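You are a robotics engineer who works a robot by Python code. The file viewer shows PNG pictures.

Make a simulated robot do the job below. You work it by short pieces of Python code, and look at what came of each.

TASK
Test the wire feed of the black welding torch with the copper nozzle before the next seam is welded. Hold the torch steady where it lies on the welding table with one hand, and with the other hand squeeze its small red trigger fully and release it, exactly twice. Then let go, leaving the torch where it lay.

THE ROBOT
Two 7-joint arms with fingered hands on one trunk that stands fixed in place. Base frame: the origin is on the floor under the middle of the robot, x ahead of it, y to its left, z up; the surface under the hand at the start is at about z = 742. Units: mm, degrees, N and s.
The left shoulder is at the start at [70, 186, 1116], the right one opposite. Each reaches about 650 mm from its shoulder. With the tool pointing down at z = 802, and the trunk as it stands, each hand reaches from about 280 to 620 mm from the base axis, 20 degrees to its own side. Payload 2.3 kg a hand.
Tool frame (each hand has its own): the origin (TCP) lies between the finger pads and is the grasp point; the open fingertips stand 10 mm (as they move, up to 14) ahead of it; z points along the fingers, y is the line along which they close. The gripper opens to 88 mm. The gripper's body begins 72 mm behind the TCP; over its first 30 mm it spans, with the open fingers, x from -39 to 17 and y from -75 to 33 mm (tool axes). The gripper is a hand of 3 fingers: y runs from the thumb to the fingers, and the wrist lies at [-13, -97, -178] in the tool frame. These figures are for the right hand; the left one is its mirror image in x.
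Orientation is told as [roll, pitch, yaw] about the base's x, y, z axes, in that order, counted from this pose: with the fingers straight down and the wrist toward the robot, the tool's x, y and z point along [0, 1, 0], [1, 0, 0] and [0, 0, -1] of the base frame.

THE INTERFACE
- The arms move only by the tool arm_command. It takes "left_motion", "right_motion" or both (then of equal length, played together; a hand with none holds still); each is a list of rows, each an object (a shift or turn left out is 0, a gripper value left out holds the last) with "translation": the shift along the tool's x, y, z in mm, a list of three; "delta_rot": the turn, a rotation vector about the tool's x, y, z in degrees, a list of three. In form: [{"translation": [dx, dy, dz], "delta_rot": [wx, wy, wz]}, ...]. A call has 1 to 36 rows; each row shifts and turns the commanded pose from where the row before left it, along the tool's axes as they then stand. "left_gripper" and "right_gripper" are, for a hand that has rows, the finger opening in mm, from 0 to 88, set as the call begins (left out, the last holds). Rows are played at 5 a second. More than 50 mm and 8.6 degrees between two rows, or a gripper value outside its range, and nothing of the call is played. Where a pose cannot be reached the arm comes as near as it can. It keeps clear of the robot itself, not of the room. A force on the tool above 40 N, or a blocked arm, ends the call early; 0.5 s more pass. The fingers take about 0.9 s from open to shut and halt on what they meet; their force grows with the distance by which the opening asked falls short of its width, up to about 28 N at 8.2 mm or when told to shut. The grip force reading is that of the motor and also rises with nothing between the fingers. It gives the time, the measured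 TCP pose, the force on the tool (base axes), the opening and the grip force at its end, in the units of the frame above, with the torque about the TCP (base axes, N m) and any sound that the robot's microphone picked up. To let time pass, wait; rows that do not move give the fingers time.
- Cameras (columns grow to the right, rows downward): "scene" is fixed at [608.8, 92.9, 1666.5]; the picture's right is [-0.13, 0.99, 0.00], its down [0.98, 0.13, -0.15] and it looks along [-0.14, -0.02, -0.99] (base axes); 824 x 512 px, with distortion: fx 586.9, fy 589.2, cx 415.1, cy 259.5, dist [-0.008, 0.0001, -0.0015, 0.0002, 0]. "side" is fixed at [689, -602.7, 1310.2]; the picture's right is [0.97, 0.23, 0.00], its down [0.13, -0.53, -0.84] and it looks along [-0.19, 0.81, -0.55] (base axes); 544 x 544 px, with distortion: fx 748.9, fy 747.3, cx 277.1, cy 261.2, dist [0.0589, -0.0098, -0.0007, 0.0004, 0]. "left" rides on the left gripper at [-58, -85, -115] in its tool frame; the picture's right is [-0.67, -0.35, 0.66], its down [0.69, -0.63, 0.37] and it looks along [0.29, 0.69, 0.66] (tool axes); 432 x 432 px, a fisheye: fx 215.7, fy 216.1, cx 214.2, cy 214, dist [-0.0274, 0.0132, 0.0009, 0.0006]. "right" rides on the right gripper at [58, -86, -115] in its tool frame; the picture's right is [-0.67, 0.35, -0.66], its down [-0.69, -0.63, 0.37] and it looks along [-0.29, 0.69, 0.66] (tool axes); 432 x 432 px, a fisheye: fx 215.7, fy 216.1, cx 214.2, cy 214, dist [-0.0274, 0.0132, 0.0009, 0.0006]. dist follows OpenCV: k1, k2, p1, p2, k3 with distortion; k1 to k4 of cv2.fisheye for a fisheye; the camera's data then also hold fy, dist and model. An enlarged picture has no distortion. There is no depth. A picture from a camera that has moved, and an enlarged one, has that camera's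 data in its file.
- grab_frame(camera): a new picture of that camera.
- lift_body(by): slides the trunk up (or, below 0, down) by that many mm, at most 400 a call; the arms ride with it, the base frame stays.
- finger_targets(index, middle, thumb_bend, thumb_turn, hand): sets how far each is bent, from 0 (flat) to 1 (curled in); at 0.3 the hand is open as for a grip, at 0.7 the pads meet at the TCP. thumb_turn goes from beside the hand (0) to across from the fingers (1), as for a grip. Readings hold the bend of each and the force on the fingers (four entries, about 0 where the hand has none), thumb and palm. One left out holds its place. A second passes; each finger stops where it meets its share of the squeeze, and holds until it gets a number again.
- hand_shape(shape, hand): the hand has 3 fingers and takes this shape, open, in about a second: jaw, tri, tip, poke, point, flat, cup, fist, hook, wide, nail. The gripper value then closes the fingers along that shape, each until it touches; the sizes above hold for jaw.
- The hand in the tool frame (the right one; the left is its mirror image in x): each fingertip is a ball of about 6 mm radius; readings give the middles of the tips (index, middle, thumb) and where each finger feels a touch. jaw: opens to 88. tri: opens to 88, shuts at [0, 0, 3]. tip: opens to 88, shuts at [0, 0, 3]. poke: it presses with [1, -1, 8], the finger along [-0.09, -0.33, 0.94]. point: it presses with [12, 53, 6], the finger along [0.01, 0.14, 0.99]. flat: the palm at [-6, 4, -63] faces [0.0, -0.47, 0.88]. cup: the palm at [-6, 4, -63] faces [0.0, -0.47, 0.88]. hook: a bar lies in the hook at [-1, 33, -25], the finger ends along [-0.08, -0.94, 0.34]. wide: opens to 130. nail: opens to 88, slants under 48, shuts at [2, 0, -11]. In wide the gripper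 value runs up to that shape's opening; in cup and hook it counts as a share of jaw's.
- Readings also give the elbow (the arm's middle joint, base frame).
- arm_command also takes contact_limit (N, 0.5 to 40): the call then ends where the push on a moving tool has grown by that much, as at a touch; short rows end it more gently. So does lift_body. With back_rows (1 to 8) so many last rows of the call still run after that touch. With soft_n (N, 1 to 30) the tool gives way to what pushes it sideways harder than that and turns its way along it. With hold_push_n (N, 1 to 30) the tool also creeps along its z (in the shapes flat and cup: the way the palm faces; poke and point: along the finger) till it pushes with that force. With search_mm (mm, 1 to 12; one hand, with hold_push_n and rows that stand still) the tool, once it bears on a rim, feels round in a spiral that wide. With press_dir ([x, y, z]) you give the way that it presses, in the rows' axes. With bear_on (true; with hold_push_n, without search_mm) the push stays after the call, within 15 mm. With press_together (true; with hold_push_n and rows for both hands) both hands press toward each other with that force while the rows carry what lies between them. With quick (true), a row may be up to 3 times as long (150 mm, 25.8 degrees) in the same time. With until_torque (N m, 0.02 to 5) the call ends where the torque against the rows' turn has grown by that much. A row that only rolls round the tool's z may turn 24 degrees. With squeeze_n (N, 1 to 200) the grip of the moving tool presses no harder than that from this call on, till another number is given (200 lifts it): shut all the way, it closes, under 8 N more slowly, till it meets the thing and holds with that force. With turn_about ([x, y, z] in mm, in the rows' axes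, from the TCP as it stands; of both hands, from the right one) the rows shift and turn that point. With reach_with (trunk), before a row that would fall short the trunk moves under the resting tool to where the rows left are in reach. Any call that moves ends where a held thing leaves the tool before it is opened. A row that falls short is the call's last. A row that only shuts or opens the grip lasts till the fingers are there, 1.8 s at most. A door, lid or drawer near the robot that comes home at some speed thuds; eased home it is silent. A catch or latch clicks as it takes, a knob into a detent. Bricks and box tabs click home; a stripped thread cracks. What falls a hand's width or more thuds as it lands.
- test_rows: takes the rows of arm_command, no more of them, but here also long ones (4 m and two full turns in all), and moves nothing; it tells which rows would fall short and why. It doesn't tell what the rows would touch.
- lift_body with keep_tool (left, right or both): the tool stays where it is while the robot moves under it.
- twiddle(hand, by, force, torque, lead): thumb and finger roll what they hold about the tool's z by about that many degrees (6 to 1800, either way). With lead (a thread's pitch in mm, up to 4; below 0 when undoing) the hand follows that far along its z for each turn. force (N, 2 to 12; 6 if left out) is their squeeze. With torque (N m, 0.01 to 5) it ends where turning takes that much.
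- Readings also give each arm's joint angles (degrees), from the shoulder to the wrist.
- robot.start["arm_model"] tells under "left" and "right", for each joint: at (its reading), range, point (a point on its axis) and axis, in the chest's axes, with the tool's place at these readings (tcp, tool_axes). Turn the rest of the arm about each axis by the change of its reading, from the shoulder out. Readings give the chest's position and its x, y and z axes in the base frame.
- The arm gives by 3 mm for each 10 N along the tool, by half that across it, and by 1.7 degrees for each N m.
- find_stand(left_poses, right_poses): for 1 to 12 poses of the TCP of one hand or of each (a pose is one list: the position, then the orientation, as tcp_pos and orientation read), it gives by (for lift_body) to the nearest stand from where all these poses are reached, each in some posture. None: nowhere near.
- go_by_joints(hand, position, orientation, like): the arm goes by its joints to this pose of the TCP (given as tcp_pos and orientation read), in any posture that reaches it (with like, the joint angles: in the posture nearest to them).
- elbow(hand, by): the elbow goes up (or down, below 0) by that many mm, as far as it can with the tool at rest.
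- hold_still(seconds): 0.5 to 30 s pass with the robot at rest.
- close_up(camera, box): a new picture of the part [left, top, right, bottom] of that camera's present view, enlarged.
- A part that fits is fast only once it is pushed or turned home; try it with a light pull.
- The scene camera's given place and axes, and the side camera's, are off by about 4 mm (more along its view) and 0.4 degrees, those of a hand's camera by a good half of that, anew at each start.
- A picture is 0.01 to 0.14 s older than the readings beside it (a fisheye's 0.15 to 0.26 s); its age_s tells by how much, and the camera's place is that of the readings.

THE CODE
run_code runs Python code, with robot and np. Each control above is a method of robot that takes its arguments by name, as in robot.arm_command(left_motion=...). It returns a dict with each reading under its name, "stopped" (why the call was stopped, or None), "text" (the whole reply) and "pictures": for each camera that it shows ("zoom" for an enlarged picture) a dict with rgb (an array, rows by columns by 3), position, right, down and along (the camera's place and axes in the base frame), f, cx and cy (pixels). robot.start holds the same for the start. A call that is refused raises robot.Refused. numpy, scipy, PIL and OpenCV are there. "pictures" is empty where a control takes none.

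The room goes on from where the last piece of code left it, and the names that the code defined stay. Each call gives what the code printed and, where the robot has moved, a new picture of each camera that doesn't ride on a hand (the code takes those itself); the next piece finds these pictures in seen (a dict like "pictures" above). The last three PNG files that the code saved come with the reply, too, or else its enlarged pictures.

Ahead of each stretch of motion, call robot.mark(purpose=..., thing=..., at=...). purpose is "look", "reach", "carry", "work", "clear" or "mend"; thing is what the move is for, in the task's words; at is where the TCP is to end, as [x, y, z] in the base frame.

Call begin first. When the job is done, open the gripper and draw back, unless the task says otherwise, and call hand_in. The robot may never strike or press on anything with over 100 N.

Request:
begin()

```text
The code runs in /workdir/runs/start0.
time: 0.0
left_tcp_pos: [383.2, 173.3, 1002.1]
left_orientation: [-0.1, 0.0, 0.0]
left_ft_force: [-0.3, -0.2, -0.6]
left_wrist_torque: [0.01, 0.0, -0.04]
left_gripper_width: 87.6
left_grasp_force: 0.0
left_shape: jaw
left_bend: [0.3, 0.3, 0.3, 0.97]
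left_finger forces: [0.1, 0.0, 0.0, 0.1, 0.0, 0.0]
left_fingertips: [[-4.9, 49.5, 2.2], [8.4, 49.4, 3.2], [0.4, -49.8, 0.6]]
left_joint angles: [168.9, -0.1, 0.1, 131.9, -1.3, 0.2, 1.4]
left_elbow: [139.3, 185.3, 1335.1]
right_tcp_pos: [423.6, -157.3, 966.9]
right_orientation: [0.0, 0.1, 0.0]
right_ft_force: [0.3, 0.4, -0.8]
right_wrist_torque: [0.01, 0.02, 0.01]
right_gripper_width: 87.3
right_grasp_force: 0.0
right_shape: jaw
right_bend: [0.3, 0.3, 0.3, 0.97]
right_finger forces: [0.0, 0.1, 0.0, 0.0, 0.0, 0.0]
right_fingertips: [[4.4, 49.3, 1.5], [-9.1, 50.0, 2.9], [-0.6, -49.2, 0.5]]
right_joint angles: [154.7, -3.0, 2.4, 122.2, 8.7, 4.8, -4.9]
right_elbow: [188.5, -171.5, 1312.0]
trunk travel left (down, up): [-674.0, 166.0]
chest position: [4.0, 0.3, 1117.0]
chest axes: [[1.0, 0.0, -0.0039], [0.0, 1.0, -0.0001], [0.0039, 0.0001, 1.0]]
at 0 s; pictures: scene, side
```

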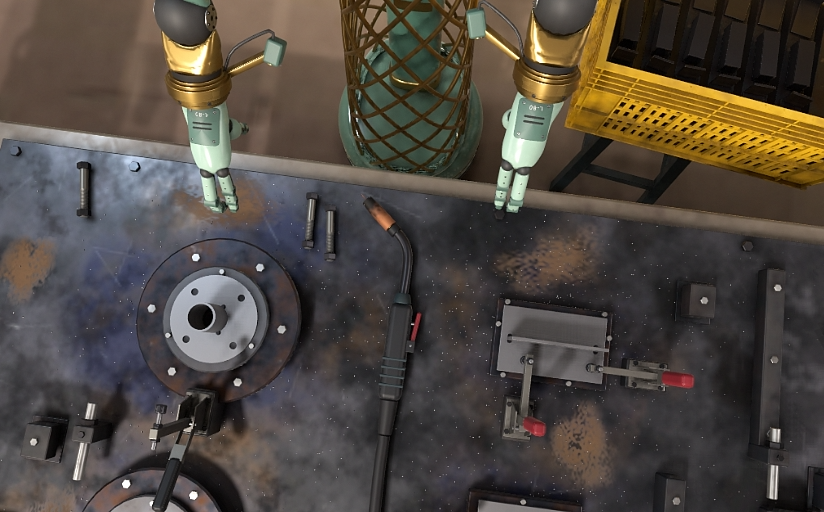

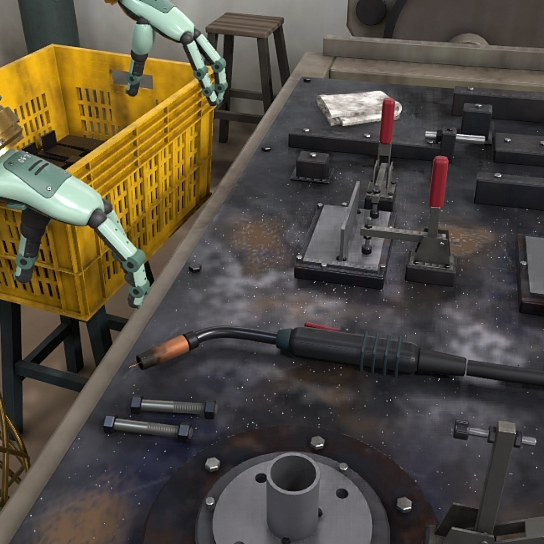

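```python
import json
from PIL import Image
print(robot.start.keys())
print(robot.start['arm_model'])
for k,v in robot.start['pictures'].items():
    print(k,{a:b for a,b in v.items() if a!='rgb'})
z1=robot.close_up(camera='scene',box=[340,270,460,410])
z2=robot.close_up(camera='side',box=[260,290,440,400])
z3=robot.close_up(camera='scene',box=[300,180,500,440])
for z in (z1,z2,z3):
    print(z['text']); print({a:b for a,b in z['pictures']['zoom'].items() if a!='rgb'}, z['pictures']['zoom']['rgb'].shape)
```

```text
dict_keys(['stopped', 'text', 'time', 'left_tcp_pos', 'left_orientation', 'left_ft_force', 'left_wrist_torque', 'left_gripper_width', 'left_grasp_force', 'left_shape', 'left_bend', 'left_finger forces', 'left_fingertips', 'left_joint angles', 'left_elbow', 'right_tcp_pos', 'right_orientation', 'right_ft_force', 'right_wrist_torque', 'right_gripper_width', 'right_grasp_force', 'right_shape', 'right_bend', 'right_finger forces', 'right_fingertips', 'right_joint angles', 'right_elbow', 'trunk travel left (down, up)', 'chest position', 'chest axes', 'pictures', 'arm_model'])
{'left': {'at': [168.91, -0.09, 0.07, 131.92, -1.31, 0.17, 1.42], 'range': [[-66.0, 170.0], [-23.0, 147.0], [-147.0, 147.0], [2.0, 144.0], [-164.0, 164.0], [-115.0, 115.0], [-172.0, 172.0]], 'point': [[65.6, 132.1, 0.0], [65.6, 185.8, 0.0], [78.5, 185.7, 67.4], [131.3, 185.4, 220.4], [190.5, 185.4, 180.5], [277.4, 185.4, 66.1], [310.8, 185.4, 22.4]], 'axis': [[0.0, -1.0, -0.0001], [-0.9821, 0.0, 0.1885], [-0.1885, 0.0016, -0.9821], [0.0015, 1.0, 0.0013], [-0.6048, -0.0001, 0.7964], [-0.0197, -0.9997, -0.0152], [-0.6072, -0.0001, 0.7945]], 'slides': [False, False, False, False, False, False, False], 'tcp': [375.5, 172.8, -111.1], 'tool_axes': [[0.0001, 1.0, 0.0001], [1.0, -0.0001, 0.0068], [0.0068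, 0.0001, -1.0]]}, 'right': {'at': [154.66, -3.01, 2.38, 122.23, 8.66, 4.83, -4.86], 'range': [[-66.0, 170.0], [-23.0, 147.0], [-147.0, 147.0], [2.0, 144.0], [-164.0, 164.0], [-115.0, 115.0], [-172.0, 172.0]], 'point': [[65.6, -132.3, 0.0], [65.6, -186.1, 0.0], [94.7, -182.5, 62.0], [183.4, -173.1, 197.0], [239.1, -171.1, 152.5], [316.5, -170.0, 31.5], [349.9, -170.0, -12.2]], 'axis': [[0.0, -1.0, -0.0001], [0.9055, 0.0, -0.4244], [0.4238, 0.0524, 0.9042], [-0.0599, 0.9978, -0.0298], [0.5385, 0.0072, -0.8426], [-0.0674, -0.9964, -0.0516], [0.6072, 0.0001, -0.7945]], 'slides': [False, False, False, False, False, False, False], 'tcp': [414.5, -157.3, -145.7], 'tool_axes': [[0.0, 1.0, 0.0001], [1.0, 0.0, 0.0068], [0.0068, 0.0001, -1.0]]}}
scene {'position': array([ 608.8,   92.9, 1666.5]), 'right': array([-0.1341,  0.991 ,  0.    ]), 'down': array([ 0.9804,  0.1327, -0.1453]), 'along': array([-0.144 , -0.0195, -0.9894]), 'f': 586.9, 'cx': 415.1, 'cy': 259.5, 'fy': 589.2, 'dist': array([-0.008 ,  0.0001, -0.0015,  0.0002,  0.    ]), 'model': 'radial', 'age_s': 0.097}
right {'position': array([ 337.7,  -98.6, 1082.2]), 'right': array([ 0.3502, -0.6701,  0.6545]), 'down': array([-0.6299, -0.6856, -0.3649]), 'along': array([ 0.6932, -0.2845, -0.6621]), 'f': 215.7, 'cx': 214.2, 'cy': 214.0, 'fy': 216.1, 'dist': array([-0.0274,  0.0132,  0.0009,  0.0006]), 'model': 'fisheye', 'age_s': 0.201}
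left {'position': array([ 297.5,  114.9, 1118.2]), 'right': array([-0.3503, -0.6695, -0.6551]), 'down': array([-0.6289,  0.6864, -0.3651]), 'along': array([ 0.6941,  0.2842, -0.6614]), 'f': 215.7, 'cx': 214.2, 'cy': 214.0, 'fy': 216.1, 'dist': array([-0.0274,  0.0132,  0.0009,  0.0006]), 'model': 'fisheye', 'age_s': 0.165}
side {'position': array([ 689. , -602.7, 1310.2]), 'right': array([0.973 , 0.2306, 0.    ]), 'down': array([ 0.1265, -0.5337, -0.8361]), 'along': array([-0.1928,  0.8136, -0.5485]), 'f': 748.9, 'cx': 277.1, 'cy': 261.2, 'fy': 747.3, 'dist': array([ 0.0589, -0.0098, -0.0007,  0.0004,  0.    ]), 'model': 'radial', 'age_s': 0.085}
3.66 times; it has an f, cx and cy of its own
{'position': array([ 608.8,   92.9, 1666.5]), 'right': array([-0.1341,  0.991 ,  0.    ]), 'down': array([ 0.9804,  0.1327, -0.1453]), 'along': array([-0.144 , -0.0195, -0.9894]), 'f': 2146.1, 'cx': 467.2, 'cy': -38.3, 'age_s': 0.097} (511, 824, 3)
3.03 times; it has an f, cx and cy of its own
{'position': array([ 689. , -602.7, 1310.2]), 'right': array([0.973 , 0.2306, 0.    ]), 'down': array([ 0.1265, -0.5337, -0.8361]), 'along': array([-0.1928,  0.8136, -0.5485]), 'f': 2269.5, 'cx': 51.7, 'cy': 17.8, 'age_s': 0.085} (544, 544, 3)
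1.97 times; it has an f, cx and cy of its own
{'position': array([ 608.8,   92.9, 1666.5]), 'right': array([-0.1341,  0.991 ,  0.    ]), 'down': array([ 0.9804,  0.1327, -0.1453]), 'along': array([-0.144 , -0.0195, -0.9894]), 'f': 1156.1, 'cx': 441.8, 'cy': 155.8, 'age_s': 0.097} (511, 824, 3)
at 0 s; pictures: 002_zoom.png, 003_zoom.png, 004_zoom.png
```

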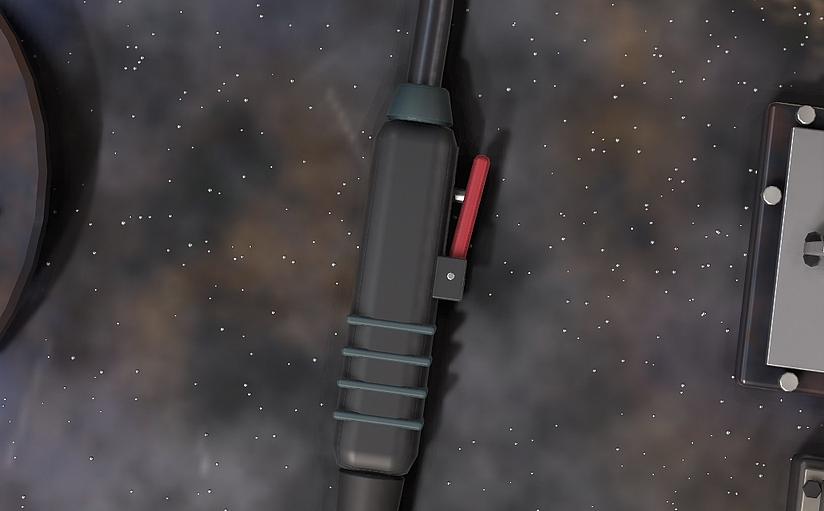

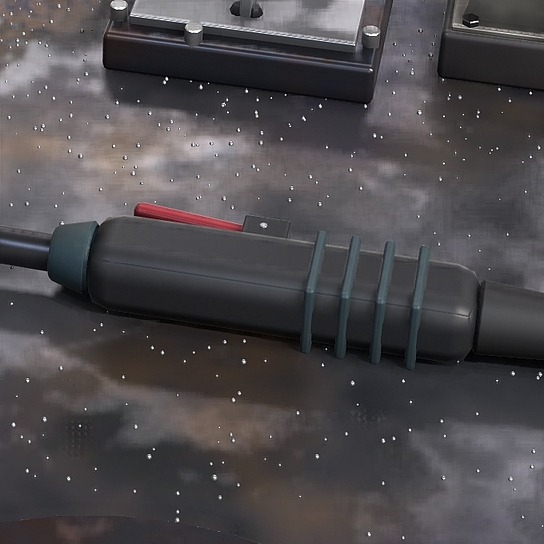

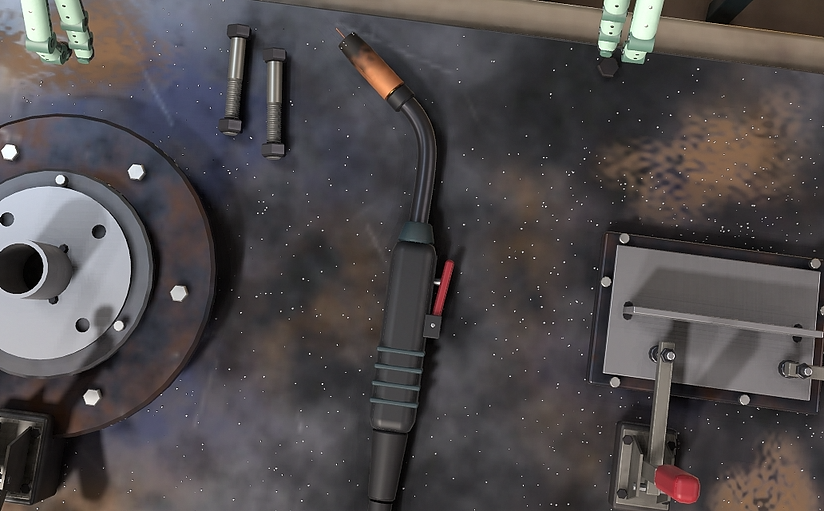

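```python
import cv2
from scipy.spatial.transform import Rotation as Rot
def ray(p,u,v):
    f=p['f']; fy=p.get('fy',f)
    if 'dist' in p and p.get('model')=='fisheye':
        K=np.array([[f,0,p['cx']],[0,fy,p['cy']],[0,0,1.]])
        x,y=cv2.fisheye.undistortPoints(np.array([[[u,v]]],float),K,np.array(p['dist'],float))[0,0]
    elif 'dist' in p:
        K=np.array([[f,0,p['cx']],[0,fy,p['cy']],[0,0,1.]])
        x,y=cv2.undistortPoints(np.array([[[u,v]]],float),K,np.array(p['dist'],float))[0,0]
    else:
        x,y=(u-p['cx'])/f,(v-p['cy'])/fy
    d=x*np.array(p['right'])+y*np.array(p['down'])+np.array(p['along'])
    return np.array(p['position'],float),d/np.linalg.norm(d)
def onz(p,u,v,z):
    o,d=ray(p,u,v); return o+d*(z-o[2])/d[2]
def tri(*obs):
    A=np.zeros((3,3));b=np.zeros(3);rs=[]
    for p,u,v in obs:
        o,d=ray(p,u,v);M=np.eye(3)-np.outer(d,d);A+=M;b+=M@o;rs.append((o,M))
    X=np.linalg.solve(A,b)
    return X,[round(float(np.linalg.norm(M@(X-o))),1) for o,M in rs]
def proj(p,X):
    X=np.atleast_2d(np.array(X,float))-np.array(p['position'])
    c=np.stack([X@np.array(p['right']),X@np.array(p['down']),X@np.array(p['along'])],1)
    f=p['f']; fy=p.get('fy',f)
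    K=np.array([[f,0,p['cx']],[0,fy,p['cy']],[0,0,1.]])
    if p.get('model')=='fisheye':
        return cv2.fisheye.projectPoints(c[None],np.zeros(3),np.zeros(3),K,np.array(p['dist'],float))[0][0]
    return cv2.projectPoints(c,np.zeros(3),np.zeros(3),K,np.array(p.get('dist',np.zeros(5)),float))[0][:,0]
np.set_printoptions(precision=1,suppress=True)
A=z1['pictures']['zoom'];B=z2['pictures']['zoom'];C=z3['pictures']['zoom']
print('pivot',tri((A,450.5,276),(B,263.5,225)))
print('trig tip',tri((A,483,158),(B,138,207)))
a1=robot.close_up(camera='scene',box=[375,290,445,365])['pictures']['zoom']
b1=robot.close_up(camera='side',box=[270,305,360,375])['pictures']['zoom']
b2=robot.close_up(camera='side',box=[115,310,215,400])['pictures']['zoom']
print(a1['f'],b1['f'],b2['f'])
```

```text
pivot (array([609.6,  86. , 763. ]), [0.2, 0.2])
trig tip (array([558.9,  92.9, 757.4]), [0.2, 0.2])
4004.6 4532.7 4085.5
at 0 s; pictures: 005_zoom.png, 006_zoom.png, 007_zoom.png
```

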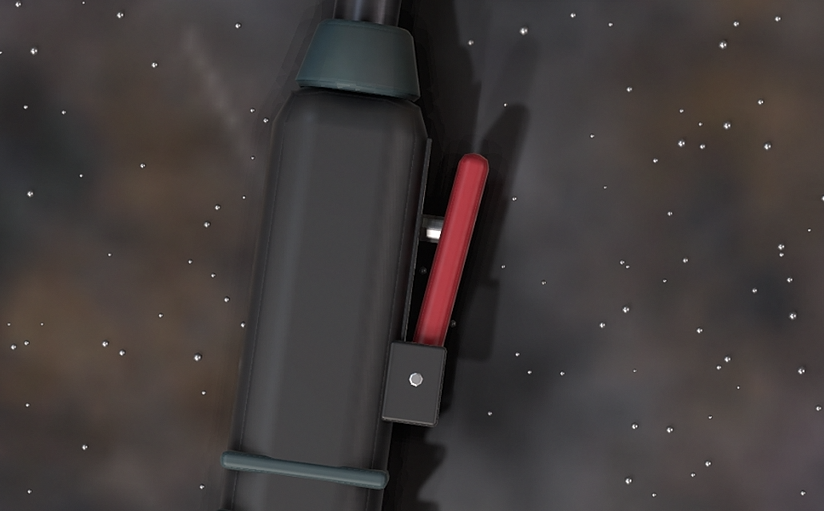

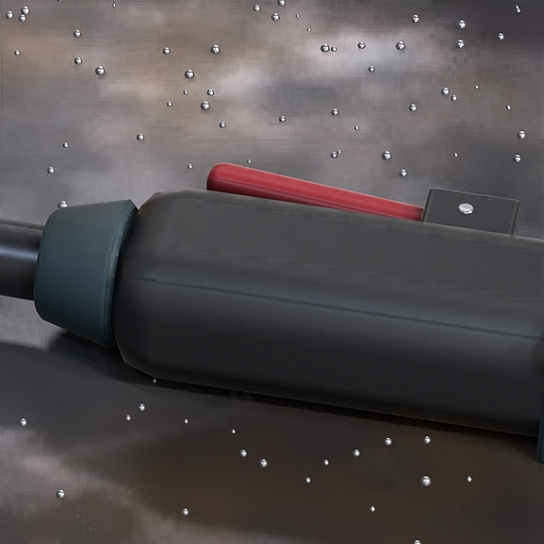

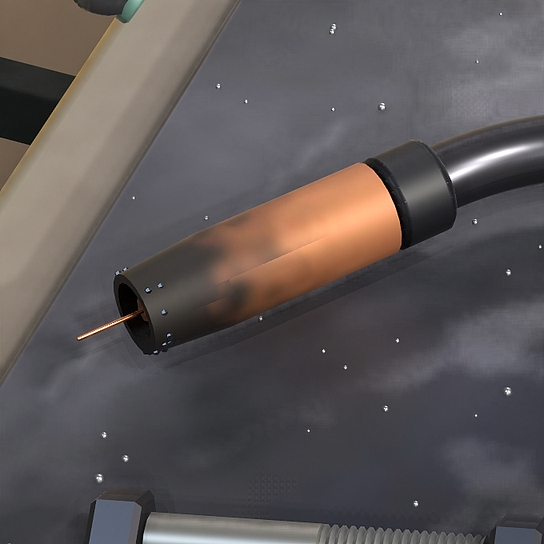

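```python
print('pivot',tri((a1,416,379.5),(b1,466,208.5)))
print('trig tip',tri((a1,474,158),(b1,215,168)))
for n,(u,v) in dict(bodyfrontL=(275,135),bodyfrontR=(425,140),bodyL=(235,440),bodyR=(392,440),tipout=(489,168),tipin=(459,163),baseout=(446,345),basein=(416,341),plunger=(433,230),collar1=(370,25),collar2=(358,95)).items():
    print(n,onz(a1,u,v,756))
for n,(u,v) in dict(rib1L=(347,319),rib1R=(436,331),rib4L=(333,414),rib4R=(423,427),endL=(337,462),endR=(415,470),boot1L=(339,476),boot1R=(403,481)).items():
    print(n,onz(A,u,v,758))
for n,(u,v) in dict(neck0=(421,222),neck1=(427,150),neck2=(415,112),noz0=(397,92),noz1=(350,42),wire=(336,27),boot2=(383,500)).items():
    print(n,onz(C,u,v,755))
print('wire',tri((C,336,27),(b2,78,338)))
# table dots
print(onz(b1,426,481,742),onz(b1,264,463,742),onz(b1,216,49,742),onz(b1,189,74,742),onz(b1,100,70,742))
L=robot.grab_frame(camera='left')['pictures']['left'];R=robot.grab_frame(camera='right')['pictures']['right']
Image.fromarray(np.hstack([L['rgb'],R['rgb']])).resize((1728,864),Image.LANCZOS).save('hands.png')
```

```text
pivot (array([609.6,  86.1, 762.9]), [0.2, 0.2])
trig tip (array([558.8,  92.4, 758.9]), [0.3, 0.3])
bodyfrontL [559.3  46.9 756. ]
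bodyfrontR [555.8  80.8 756. ]
bodyL [628.1  47.6 756. ]
bodyR [623.4  82.5 756. ]
tipout [560.2  96.  756. ]
tipin [559.9  89.1 756. ]
baseout [600.9  91.7 756. ]
basein [600.9  84.8 756. ]
plunger [575.7  85.3 756. ]
collar1 [531.6  64.8 756. ]
collar2 [547.8  64.3 756. ]
rib1L [632.8  45.5 758. ]
rib1R [632.7  83.  758. ]
rib4L [672.   45.2 758. ]
rib4R [672.3  83.  758. ]
endL [691.1  49.7 758. ]
endR [690.   82.1 758. ]
boot1L [696.6  51.3 758. ]
boot1R [695.   77.8 758. ]
neck0 [530.7  65.7 755. ]
neck1 [473.1  62.6 755. ]
neck2 [443.9  48.9 755. ]
noz0 [429.6  32.3 755. ]
noz1 [393.9 -11.1 755. ]
wire [383.1 -24.2 755. ]
boot2 [745.4  66.1 755. ]
wire (array([382.9, -24.3, 753.5]), [0.2, 0.2])
[612.1  30.4 742. ] [581.9  28.4 742. ] [547.3 153.5 742. ] [543.5 143.6 742. ] [525.1 140.7 742. ]
at 0 s; pictures: hands.png
```

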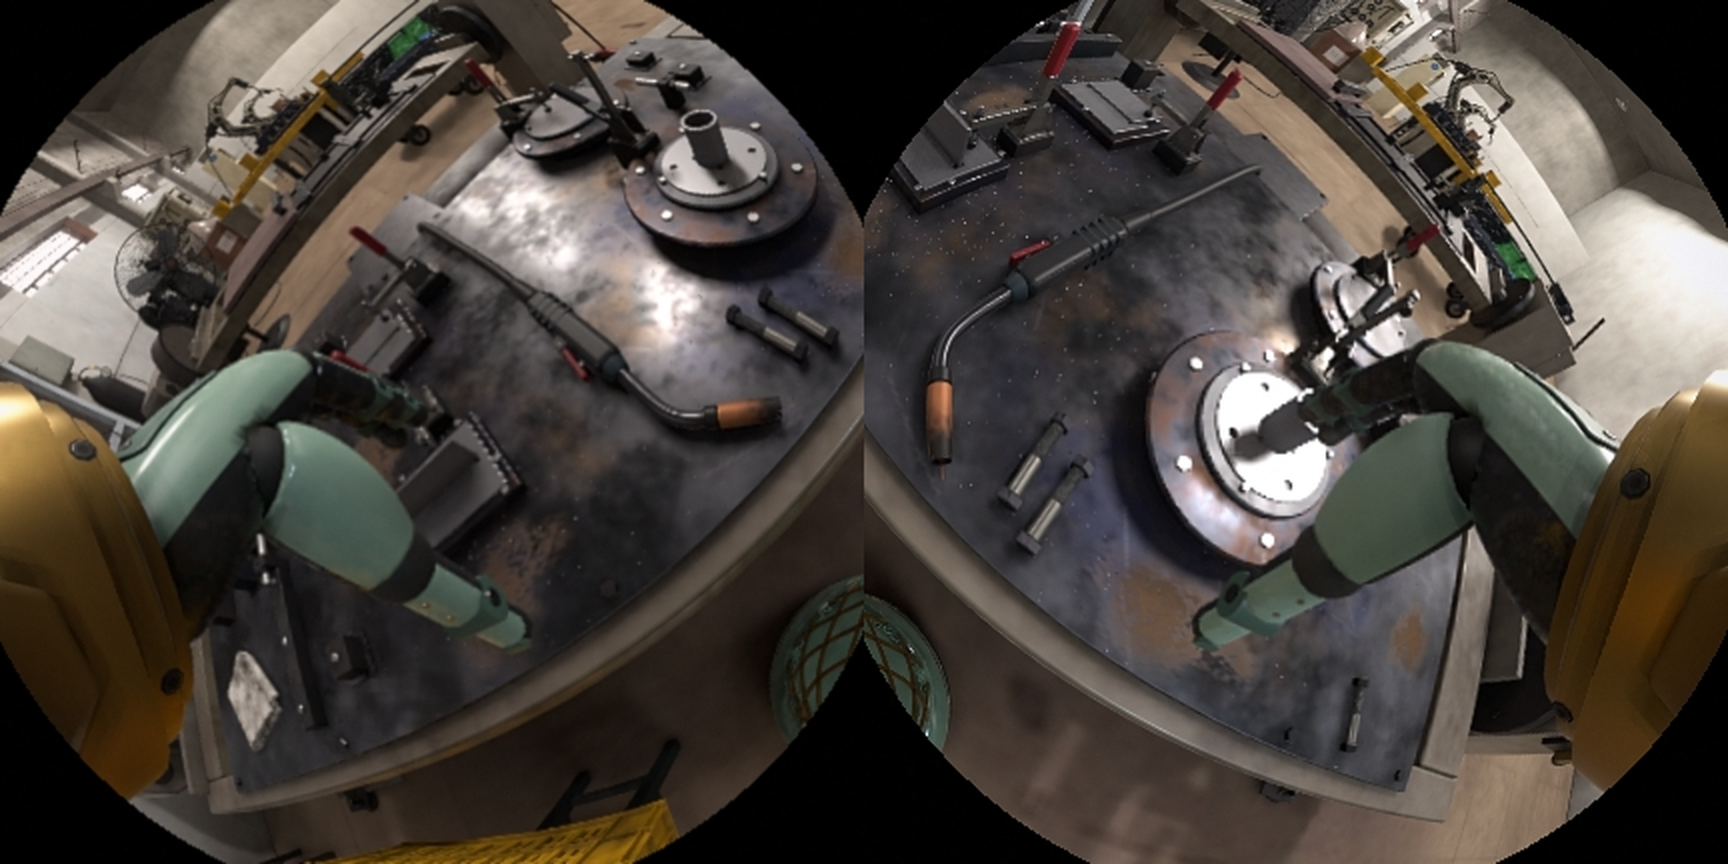

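```python
l1=robot.close_up(camera='left',box=[265,145,325,205])['pictures']['zoom']
r1=robot.close_up(camera='right',box=[55,105,115,165])['pictures']['zoom']
l2=robot.close_up(camera='left',box=[300,150,410,240])['pictures']['zoom']
for p in (l1,r1,l2): print({a:b for a,b in p.items() if a!='rgb'},p['rgb'].shape)
Image.fromarray(l1['rgb']).resize((864,864),Image.LANCZOS).save('l1.png')
Image.fromarray(r1['rgb']).resize((864,864),Image.LANCZOS).save('r1.png')
Image.fromarray(l2['rgb']).resize((864,864),Image.LANCZOS).save('l2.png')
```

```text
{'position': array([ 297.5,  114.9, 1118.2]), 'right': array([-0.4, -0.7, -0.7]), 'down': array([-0.6,  0.7, -0.4]), 'along': array([ 0.7,  0.3, -0.7]), 'f': 1224.7, 'cx': -294.9, 'cy': 467.6, 'age_s': 0.165} (432, 432, 3)
{'position': array([ 337.7,  -98.6, 1082.2]), 'right': array([ 0.4, -0.7,  0.7]), 'down': array([-0.6, -0.7, -0.4]), 'along': array([ 0.7, -0.3, -0.7]), 'f': 795.0, 'cx': 836.2, 'cy': 601.3, 'age_s': 0.201} (432, 432, 3)
{'position': array([ 297.5,  114.9, 1118.2]), 'right': array([-0.4, -0.7, -0.7]), 'down': array([-0.6,  0.7, -0.4]), 'along': array([ 0.7,  0.3, -0.7]), 'f': 452.2, 'cx': -191.6, 'cy': 277.8, 'age_s': 0.165} (432, 432, 3)
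at 0 s; pictures: l1.png, r1.png, l2.png
```

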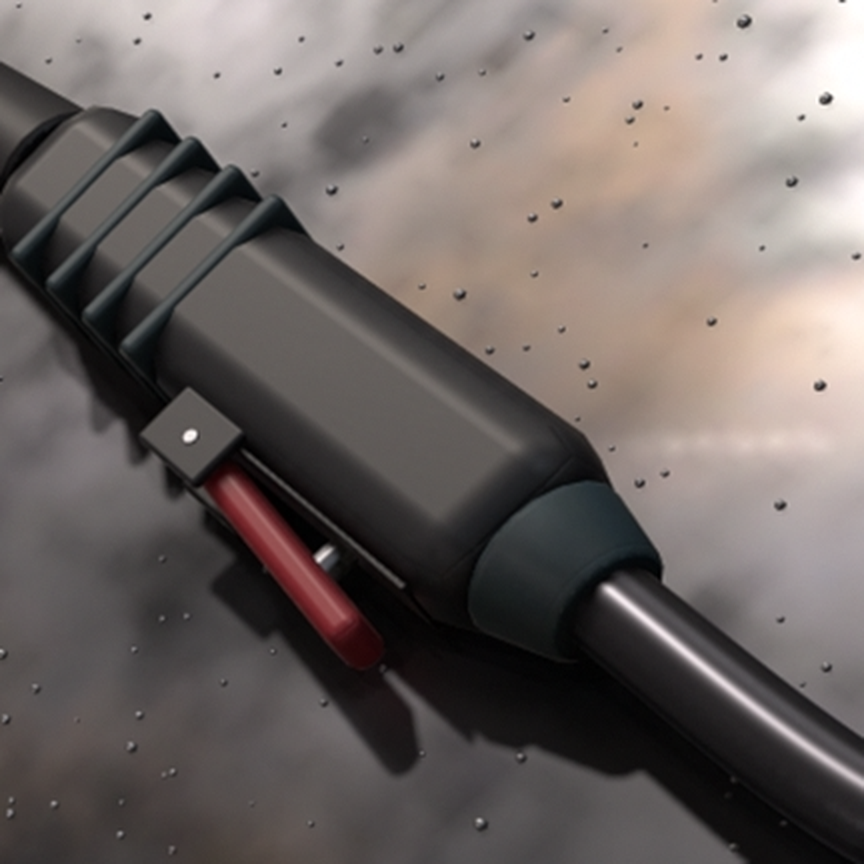

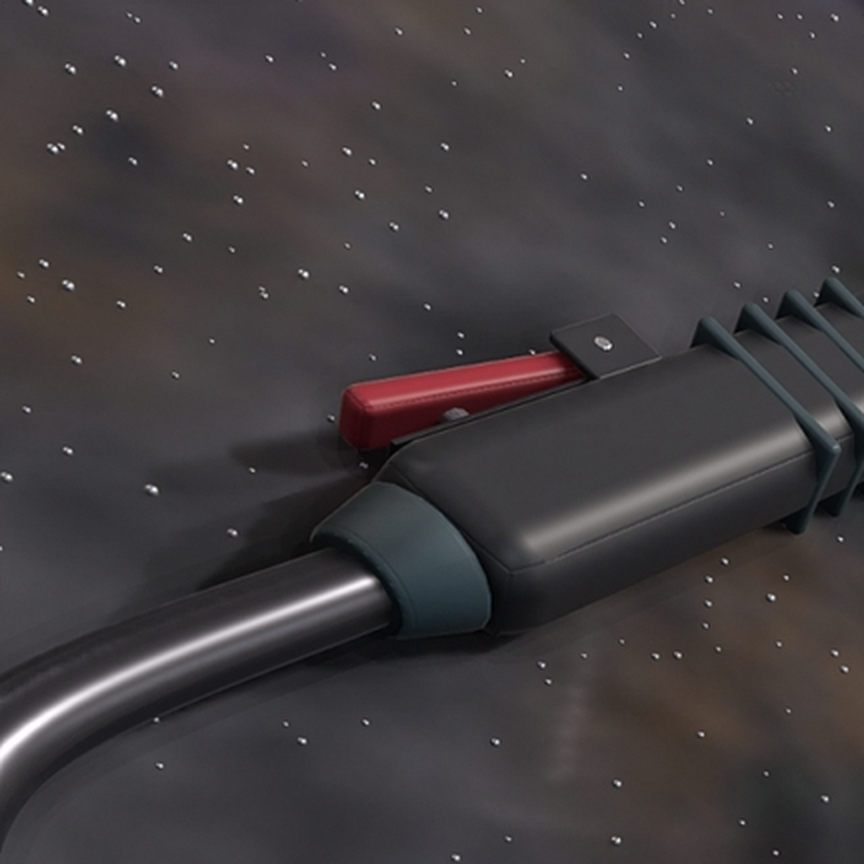

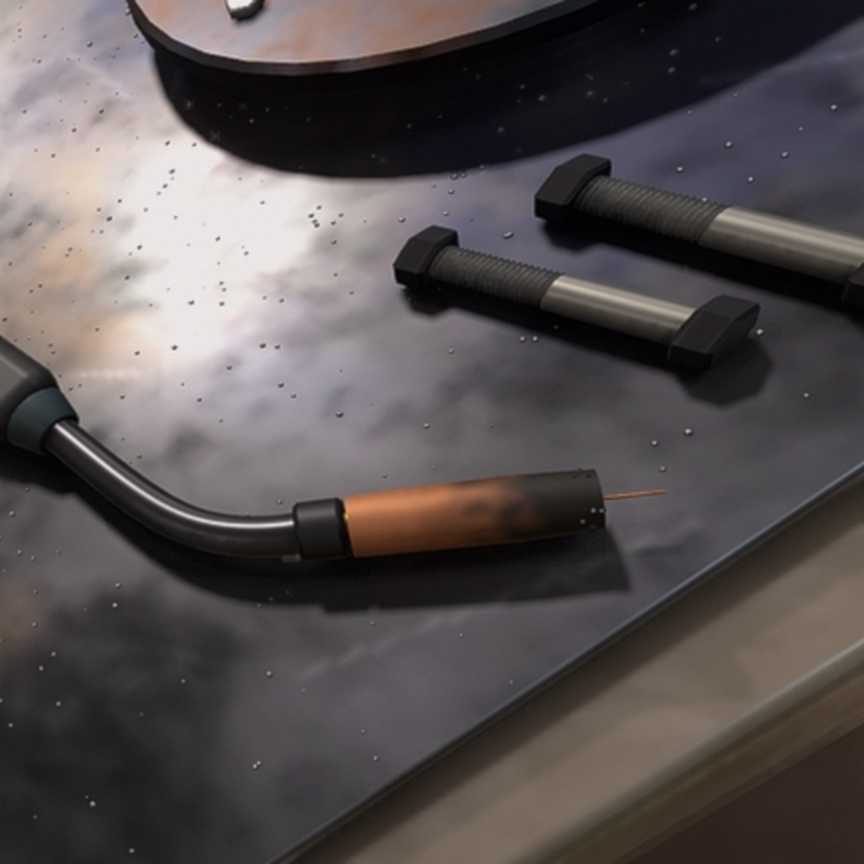

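```python
h=lambda u,v:((u+.5)/2-.5,(v+.5)/2-.5)
pl=(l1,*h(190,436));pr=(r1,*h(603,343));ps=(a1,416,379.5);pd=(b1,466,208.5)
print('pivot LR',tri(pl,pr),'all',tri(pl,pr,ps,pd))
for n,o in zip('LRSD',(pl,pr,ps,pd)): print(n,onz(*o,764))
wl=(l2,*h(666,491))
print('wire',tri(wl,(b2,78,338)),tri(wl,(C,336,27)))
# table dots
d1=[(l1,*h(820,385)),(r1,*h(617,783))]
for u,v in [(820,385),(780,505),(460,294),(584,364),(592,383),(480,823),(520,757),(826,666),(665,473),(640,483)]: print('L',(u,v),onz(l1,*h(u,v),742))
for u,v in [(617,783),(616,839),(495,742),(152,489),(233,532),(772,597),(302,741),(365,722),(542,665),(548,681),(303,273)]: print('R',(u,v),onz(r1,*h(u,v),742))
for u,v in [(30,194),(154,65),(197,357),(85,447),(523,31),(626,310),(727,125),(207,224),(217,207),(105,343),(122,353)]: print('S',(u,v),onz(a1,u,v,742))
for u,v in [(426,481),(264,463),(243,453),(61,493),(185,511),(388,441),(427,439),(142,407),(128,417),(23,422)]: print('D',(u,v),onz(b1,u,v,742))
S=robot.start['pictures']['scene'];D=robot.start['pictures']['side']
print('crate corner',tri((S,598,62),(D,75,235)))
print('clamp handle',tri((S,538,428),(D,441,160)),tri((S,685,381),(D,389,101)))
print('pipe',tri((S,201,317),(D,293,470)))
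for hand in ('left','right'):
    P=np.array(robot.start[hand+'_tcp_pos']);R0=np.array([[0,1,0],[1,0,0],[0,0,-1.]]).T
    T=[P+R0@np.array(t) for t in robot.start[hand+'_fingertips']]
    print(hand,proj(S,T),proj(D,T))
```

```text
pivot LR (array([609.1,  84.9, 772. ]), [1.6, 1.6]) all (array([610.7,  85. , 767.9]), [0.4, 3.5, 1.7, 3.3])
L [614.1  84.2 764. ]
R [618.3  90.3 764. ]
S [609.4  86.1 764. ]
D [610.   84.7 764. ]
wire (array([384.1, -26.1, 755.2]), [0.1, 0.1]) (array([383.7, -24.2, 758.4]), [0.6, 0.6])
L (820, 385) [546.9  14.4 742. ]
L (780, 505) [535.2  32.6 742. ]
L (460, 294) [612.5  33.8 742. ]
L (584, 364) [582.   31.8 742. ]
L (592, 383) [577.9  33.5 742. ]
L (480, 823) [528.   98.9 742. ]
L (520, 757) [532.3  87.  742. ]
L (826, 666) [508.6  47.8 742. ]
L (665, 473) [554.3  38.6 742. ]
L (640, 483) [556.2  42.1 742. ]
R (617, 783) [551.   17.6 742. ]
R (616, 839) [540.6   8.1 742. ]
R (495, 742) [539.1  35.6 742. ]
R (152, 489) [531.7 102.4 742. ]
R (233, 532) [536.1  90.4 742. ]
R (772, 597) [617.4  37.1 742. ]
R (302, 741) [512.1  51.  742. ]
R (365, 722) [523.6  49.4 742. ]
R (542, 665) [560.4  45.1 742. ]
R (548, 681) [558.4  41.7 742. ]
R (303, 273) [593.  134.5 742. ]
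S (30, 194) [579.5  -7.8 742. ]
S (154, 65) [546.3  16.2 742. ]
S (197, 357) [611.1  35.6 742. ]
S (85, 447) [634.6  13.2 742. ]
S (523, 31) [527.   99.6 742. ]
S (626, 310) [587.3 131.4 742. ]
S (727, 125) [542.3 149.1 742. ]
S (207, 224) [580.8  33.5 742. ]
S (217, 207) [576.7  35.3 742. ]
S (105, 343) [610.7  14.3 742. ]
S (122, 353) [612.5  18.5 742. ]
D (426, 481) [612.1  30.4 742. ]
D (264, 463) [581.9  28.4 742. ]
D (243, 453) [577.5  30.2 742. ]
D (61, 493) [546.9  11.6 742. ]
D (185, 511) [570.2  12.1 742. ]
D (388, 441) [603.4  39.8 742. ]
D (427, 439) [610.4  42.  742. ]
D (142, 407) [556.4  38.6 742. ]
D (128, 417) [554.4  35.2 742. ]
D (23, 422) [535.4  29.2 742. ]
crate corner (array([ 92.3, 355.7, 670.4]), [25.4, 25.4])
clamp handle (array([689.9, 259.4, 908.6]), [1.1, 1.1]) (array([607.3, 438. , 909.7]), [0.5, 0.5])
pipe (array([ 608.9, -207.4,  849.3]), [0.8, 0.8])
left [[499.6 202.8]
 [510.9 204.4]
 [513.8 121.7]] [[213.6  97.8]
 [217.1  94.5]
 [132.6  87.3]]
right [[231.  206.9]
 [220.5 206.3]
 [241.  129.4]] [[143.2 287.4]
 [137.7 298.7]
 [ 26.2 273.8]]
at 0 s; pictures: none, as the robot has not moved
```

```python
from scipy.optimize import least_squares
cams={'L':l1,'R':r1,'S':a1,'D':b1}
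obs={ # name: list of (cam, picture, u, v)
'd1':[('L',l1,*h(820,385)),('R',r1,*h(617,783)),('S',a1,154,65),('D',b1,61,493)],
'd2':[('L',l1,*h(780,505)),('R',r1,*h(495,742)),('D',b1,23,422)],
'd3':[('L',l1,*h(460,294)),('R',r1,*h(772,597)),('S',a1,197,357),('D',b1,426,481)],
'd4':[('L',l1,*h(584,364)),('S',a1,207,224),('D',b1,264,463)],
'd5':[('L',l1,*h(592,383)),('S',a1,217,207),('D',b1,243,453)],
'd6':[('L',l1,*h(480,823)),('R',r1,*h(152,489)),('S',a1,523,31)],
'd7':[('L',l1,*h(520,757)),('R',r1,*h(233,532))],
'd8':[('L',l1,*h(826,666)),('R',r1,*h(302,741))],
'd9':[('L',l1,*h(640,483)),('R',r1,*h(542,665)),('D',b1,142,407)],
'd10':[('R',r1,*h(303,273)),('S',a1,626,310)],
'd11':[('S',a1,727,125),('D',b1,189,74)],
'pivot':[('L',*pl),('R',*pr),('S',*ps),('D',*pd)],
'wire':[('L',*wl),('D',b2,78,338),('S',C,336,27)],
}
def adj(p,e):
    q=dict(p);Rm=Rot.from_rotvec(np.radians(e[3:])).as_matrix()
    q['position']=np.array(p['position'])+e[:3]
    for k in ('right','down','along'): q[k]=Rm@np.array(p[k])
    return q
names=list(obs);cn='LRSD'
X0=np.array([tri(*[o[1:] for o in obs[n]])[0] for n in names])
def res(x):
    E=x[:24].reshape(4,6);X=x[25:].reshape(-1,3);zt=x[24];r=[]
    for i,n in enumerate(names):
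        for c,p,u,v in obs[n]:
            o,d=ray(adj(p,E[cn.index(c)]),u,v);w=X[i]-o;r+=list((w-d*(w@d))/0.25)
        if n[0]=='d': r.append((X[i][2]-zt-0.5)/0.3)
    for j,c in enumerate(cn):
        s=(1.5,0.15) if c in 'LR' else (2.7,0.27)
        r+=list(E[j,:3]/s[0])+list(E[j,3:]/s[1])
    r.append((zt-742)/2)
    return np.array(r)
sol=least_squares(res,np.r_[np.zeros(24),742,X0.ravel()],loss='soft_l1')
E=sol.x[:24].reshape(4,6);print(np.round(E,2).tolist(),sol.x[24],sol.cost)
for n,X in zip(names,sol.x[25:].reshape(-1,3)): print(n,X)
eL,eR,eS,eD=E
a1c,b1c,l1c,r1c,Ac,Cc=adj(a1,eS),adj(b1,eD),adj(l1,eL),adj(r1,eR),adj(A,eS),adj(C,eS)
print('trig top tip',tri((a1c,474,162),(l1c,*h(345,628)),(r1c,*h(355,392))))
print('trig bottom tip',tri((l1c,*h(368,660)),(r1c,*h(352,446))))
for n,(u,v) in dict(bodyfrontL=(275,135),bodyfrontR=(425,140),bodyL=(235,440),bodyR=(392,440),tipout=(489,168),tipin=(459,163),baseout=(446,345),plunger=(433,230),collar1=(370,25),neckL=(335,5),neckR=(402,10)).items():
    print(n,onz(a1c,u,v,759))
for n,(u,v) in dict(neck0=(421,222),neck1=(427,150),n2=(425,186)).items(): print(n,onz(Cc,u,v,758))
```

```text
[[0.77, 0.08, -0.35, -0.01, -0.01, 0.07], [-0.79, -0.16, -2.13, -0.04, 0.13, -0.02], [0.08, -0.55, 1.93, -0.02, -0.03, -0.1], [-0.04, 0.86, 1.62, 0.17, -0.0, 0.01]] 743.4149952511241 5.434824943644954
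d1 [546.5  15.5 744. ]
d2 [534.9  33.4 743.9]
d3 [611.7  34.7 743.9]
d4 [581.4  32.7 743.9]
d5 [577.1  34.4 743.9]
d6 [527.6  99.2 743.9]
d7 [531.9  87.5 743.9]
d8 [508.3  48.5 743.9]
d9 [555.8  42.8 743.9]
d10 [588.  130.7 743.9]
d11 [542.9 148.4 744. ]
pivot [610.   85.2 769.1]
wire [384.2 -24.3 759.1]
trig top tip (array([559.8,  92. , 764.8]), [0.5, 0.5, 0.6])
trig bottom tip (array([561.2,  92.3, 750. ]), [0.7, 0.7])
bodyfrontL [559.8  46.2 759. ]
bodyfrontR [556.5  80.  759. ]
bodyL [628.6  46.8 759. ]
bodyR [624.   81.7 759. ]
tipout [560.8  95.3 759. ]
tipin [560.6  88.4 759. ]
baseout [601.5  90.9 759. ]
plunger [576.3  84.5 759. ]
collar1 [532.2  64.2 759. ]
neckL [528.8  55.6 759. ]
neckR [527.9  70.9 759. ]
neck0 [531.4  65.1 758. ]
neck1 [473.8  62.1 758. ]
n2 [502.6  64.4 758. ]
at 0 s; pictures: none, as the robot has not moved
```

```python
s1=robot.close_up(camera='side',box=[0,100,220,320])['pictures']['zoom']
s2=robot.close_up(camera='scene',box=[130,20,330,230])['pictures']['zoom']
s3=robot.close_up(camera='scene',box=[440,0,824,240])['pictures']['zoom']
```

```text
at 0 s; pictures: 013_zoom.png, 014_zoom.png, 015_zoom.png
```

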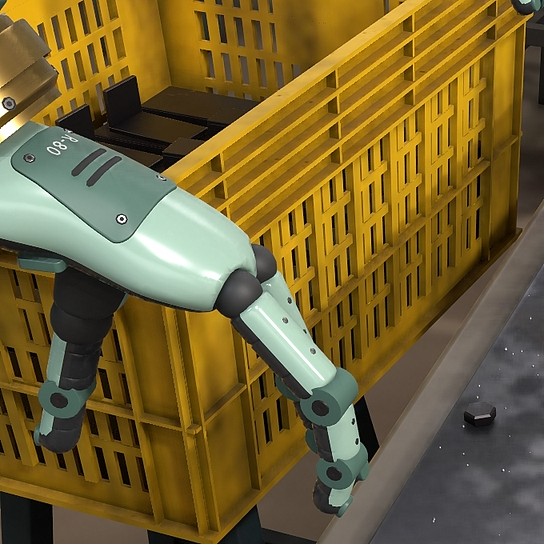

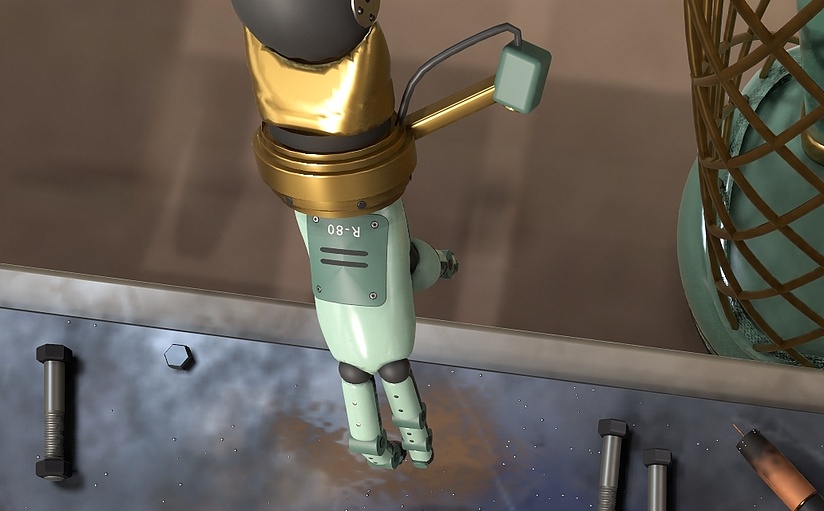

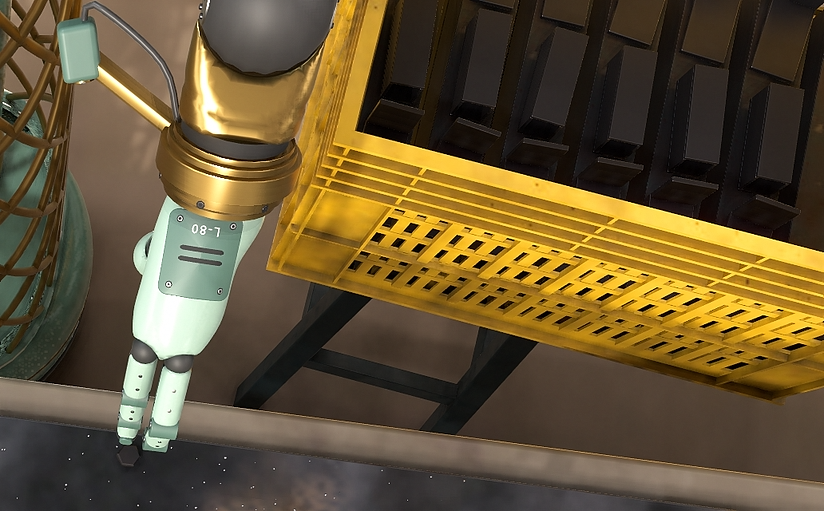

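```python
print('crate bottom',tri((S,*proj(S,[onz(s3,268,270,600)])[0]),(D,82,328)))
for z in (780,820,860,900): print(z,onz(s3,334,141,z),proj(s1,[onz(s3,334,141,z)]))
R0=np.array([[0,1,0],[1,0,0],[0,0,-1.]]).T
def Rm_of(o): return Rot.from_euler('xyz',o,degrees=True).as_matrix()@R0
def ori_of(M): return Rot.from_matrix(M@R0.T).as_euler('xyz',degrees=True)
def mk(yaw,phi,lean=0):
    # yaw about z, then fingers tilted forward by phi about base y, then lean about base x
    return Rot.from_euler('x',lean,degrees=True).as_matrix()@Rot.from_euler('y',-phi,degrees=True).as_matrix()@Rot.from_euler('z',yaw,degrees=True).as_matrix()@R0
AM=robot.start['arm_model']
def fk(hand,q,chest=np.array([4,0.3,1117.])):
    m=AM[hand];Rr=np.eye(3);t=np.zeros(3);pts=[]
    for i in range(7):
        p=np.array(m['point'][i]);a=np.array(m['axis'][i]);a=a/np.linalg.norm(a)
        pts.append(Rr@p+t)
        Ri=Rot.from_rotvec(a*np.radians(q[i]-m['at'][i])).as_matrix()
        t=t+Rr@(p-Ri@p);Rr=Rr@Ri
    return Rr@np.array(m['tcp'])+t+chest, Rr@np.array(m['tool_axes']).T, np.array(pts)+chest
for phi in (30,35,40,45):
    ML=mk(-90,phi);MR=mk(90,phi)
    PL=np.array([567,68,758.]);PR=np.array([495,64,758.])
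    print(phi,'wristL',PL+ML@[13,-97,-178],'wristR',PR+MR@[-13,-97,-178],ori_of(ML),ori_of(MR))
    print(robot.find_stand(left_poses=[list(PL)+list(ori_of(ML))],right_poses=[list(PR)+list(ori_of(MR))])['text'])
# could the right hand reach the handle's rear instead?
for yaw,phi in ((90,60),(90,75),(60,60)):
    print(yaw,phi,robot.find_stand(right_poses=[[645,64,759]+list(ori_of(mk(yaw,phi)))])['text'])
    print(yaw,phi,robot.find_stand(left_poses=[[645,64,759]+list(ori_of(mk(-yaw,phi)))])['text'])
```

```text
crate bottom (array([108. , 347.1, 472.1]), [2.6, 2.6])
780 [131.4 321.3 780. ] [[151.7 204.2]]
820 [152.9 311.  820. ] [[166.2 156.3]]
860 [174.4 300.7 860. ] [[181.6 105.4]]
900 [196.  290.4 900. ] [[198.   51.1]]
30 wristL [489.3 165.  918.7] wristR [417.3 -33.  918.7] [ 30.   0. -90.] [-30.   0.  90.]
by: -200.0
35 wristL [475.6 165.  911.3] wristR [403.6 -33.  911.3] [ 35.   0. -90.] [-35.   0.  90.]
by: -200.0
40 wristL [462.5 165.  902.7] wristR [390.5 -33.  902.7] [ 40.   0. -90.] [-40.   0.  90.]
by: -200.0
45 wristL [450.3 165.  893.1] wristR [378.3 -33.  893.1] [ 45.  -0. -90.] [-45.  -0.  90.]
by: -200.0
90 60 by: None
90 60 by: None
90 75 by: None
90 75 by: -300.0
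60 60 by: None
60 60 by: -300.0
at 0 s; pictures: scene, side
```

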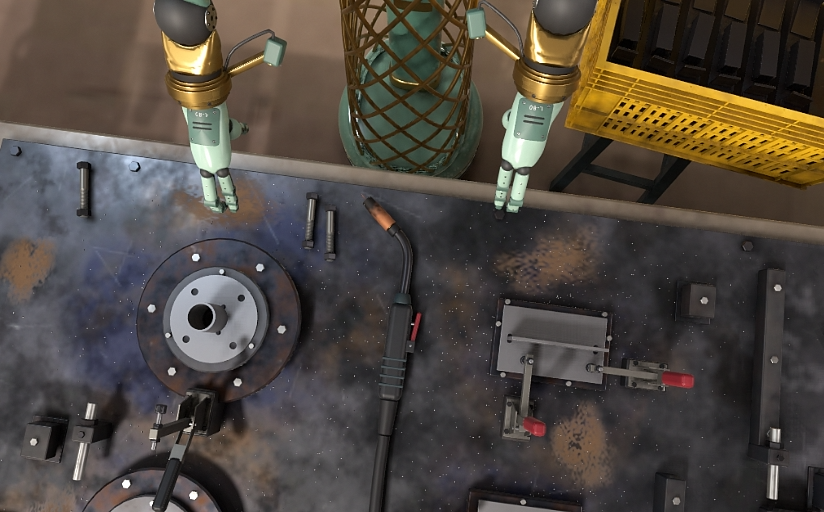

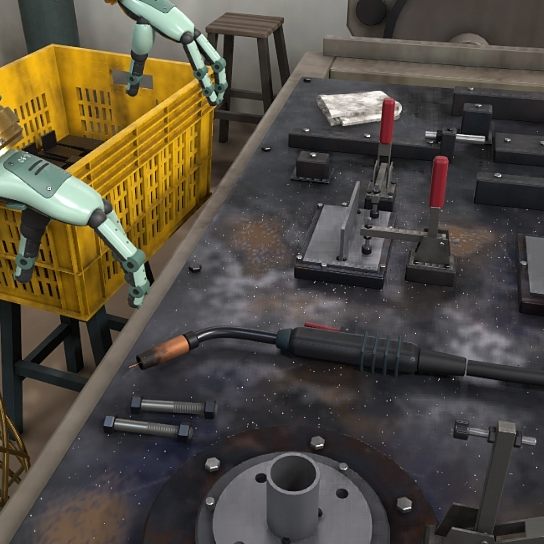

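```python
from scipy.spatial.transform import Slerp
def rows_from(P0,M0,poses):
    rows=[];P,M=np.array(P0,float),M0
    for Pn,Mn in poses:
        rows.append({'translation':[float(v) for v in M.T@(Pn-P)],'delta_rot':[float(v) for v in np.degrees(Rot.from_matrix(M.T@Mn).as_rotvec())]})
        P,M=Pn,Mn
    return rows
def ease(n,ramp=0.25):
    t=(np.arange(n)+.5)/n;v=np.minimum(1,np.minimum(t,1-t)/ramp);return np.cumsum(v)/v.sum()
def bez(pts,s):
    pts=[np.array(p,float) for p in pts]
    while len(pts)>1: pts=[a*(1-s)+b*s for a,b in zip(pts,pts[1:])]
    return pts[0]
def path(pts,M0,M1,n,ramp=0.25):
    sl=Slerp([0,1],Rot.from_matrix([M0,M1]))
    return [(bez(pts,s),sl(min(s,1)).as_matrix()) for s in ease(n,ramp)]
def spheres(hand,P,M,w):
    y=w/2+6
    segs=[((-13,-97,-178),(-13,-63,-134),36),((-11,-45,-110),(-6,10,-72),26),((7,25,-58),(9,y*.5+24,-28),10),((9,y*.5+24,-28),(5,y,5),9),
          ((-13,25,-58),(-13,y*.5+24,-28),10),((-13,y*.5+24,-28),(-9,y,5),9),((0,-45,-85),(0,-y*.5-25,-35),16),((0,-y*.5-25,-35),(0,-y,5),9),
          ((15,-75,-135),(58,-90,-125),8),((60,-92,-122),(64,-100,-130),20),((-13,-97,-178),(-13,-150,-250),42)]
    out=[]
    for a,b,r in segs:
        for s in np.linspace(0,1,6):
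            p=np.array(a)*(1-s)+np.array(b)*s
            if hand=='left': p=p*[-1,1,1]
            out.append(list(P+M@p)+[r])
    return np.array(out)
def clear(a,b): return float((np.linalg.norm(a[:,None,:3]-b[None,:,:3],axis=2)-a[:,None,3]-b[None,:,3]).min())
st=robot.start
PL0,ML0=np.array(st['left_tcp_pos']),Rm_of(st['left_orientation']);PR0,MR0=np.array(st['right_tcp_pos']),Rm_of(st['right_orientation'])
ML=mk(-90,33);MR=mk(90,35)
GL=np.array([565,68.3,765.]);GR=np.array([492,64,763.])
back=np.array([-22,0,42.])
print('final clearance',clear(spheres('left',GL,ML,66),spheres('right',GR,MR,44)))
for dz in (120,160,200):
    up=np.array([0,0,dz])
    eLp,eRp=GL+back+up,GR+back+up
    pl_=path([PL0,[500,175,(PL0[2]+eLp[2])/2],eLp+[0,50,0],eLp],ML0,ML,16)
    pr_=path([PR0,[440,-90,(PR0[2]+eRp[2])/2],eRp+[-10,-60,0],eRp],MR0,MR,16)
    print(dz,[round(clear(spheres('left',*a,70),spheres('right',*b,50))) for a,b in zip(pl_,pr_)])
    fl=pl_+[(GL+up+back*s,ML) for s in (.66,.33,0)];fr=pr_+[(GR+up+back*s,MR) for s in (.66,.33,0)]
    rl,rr=rows_from(PL0,ML0,fl),rows_from(PR0,MR0,fr)
    print(max(np.linalg.norm(r['delta_rot']) for r in rl+rr),max(np.linalg.norm(r['translation']) for r in rl+rr))
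    print(robot.test_rows(left_motion=rl,right_motion=rr)['text'])
```

```text
final clearance 18.97122867499722
120 [169, 167, 165, 163, 164, 164, 132, 103, 78, 52, 32, 21, 20, 21, 19, 19]
7.934736001155953 24.13390980839406
every row is in reach
left fingertips at the last pose, as now bent (base frame): [[561.0, 19.0, 880.0], [573.0, 18.0, 887.0], [565.0, 118.0, 884.0]]
right fingertips at the last pose, as now bent (base frame): [[486.0, 113.0, 879.0], [498.0, 114.0, 886.0], [490.0, 14.0, 883.0]]
160 [169, 167, 165, 163, 164, 164, 132, 103, 78, 52, 32, 21, 20, 21, 19, 19]
7.934736001155953 22.79245098559811
every row is in reach
left fingertips at the last pose, as now bent (base frame): [[561.0, 19.0, 921.0], [573.0, 18.0, 927.0], [565.0, 118.0, 924.0]]
right fingertips at the last pose, as now bent (base frame): [[486.0, 113.0, 919.0], [498.0, 114.0, 926.0], [490.0, 14.0, 923.0]]
200 [169, 167, 165, 163, 164, 164, 132, 103, 78, 52, 32, 21, 20, 21, 19, 19]
7.934736001155953 22.410814612807027
every row is in reach
left fingertips at the last pose, as now bent (base frame): [[561.0, 19.0, 961.0], [573.0, 18.0, 967.0], [565.0, 118.0, 964.0]]
right fingertips at the last pose, as now bent (base frame): [[486.0, 113.0, 959.0], [498.0, 114.0, 966.0], [490.0, 14.0, 963.0]]
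at 0 s; pictures: scene, side
```

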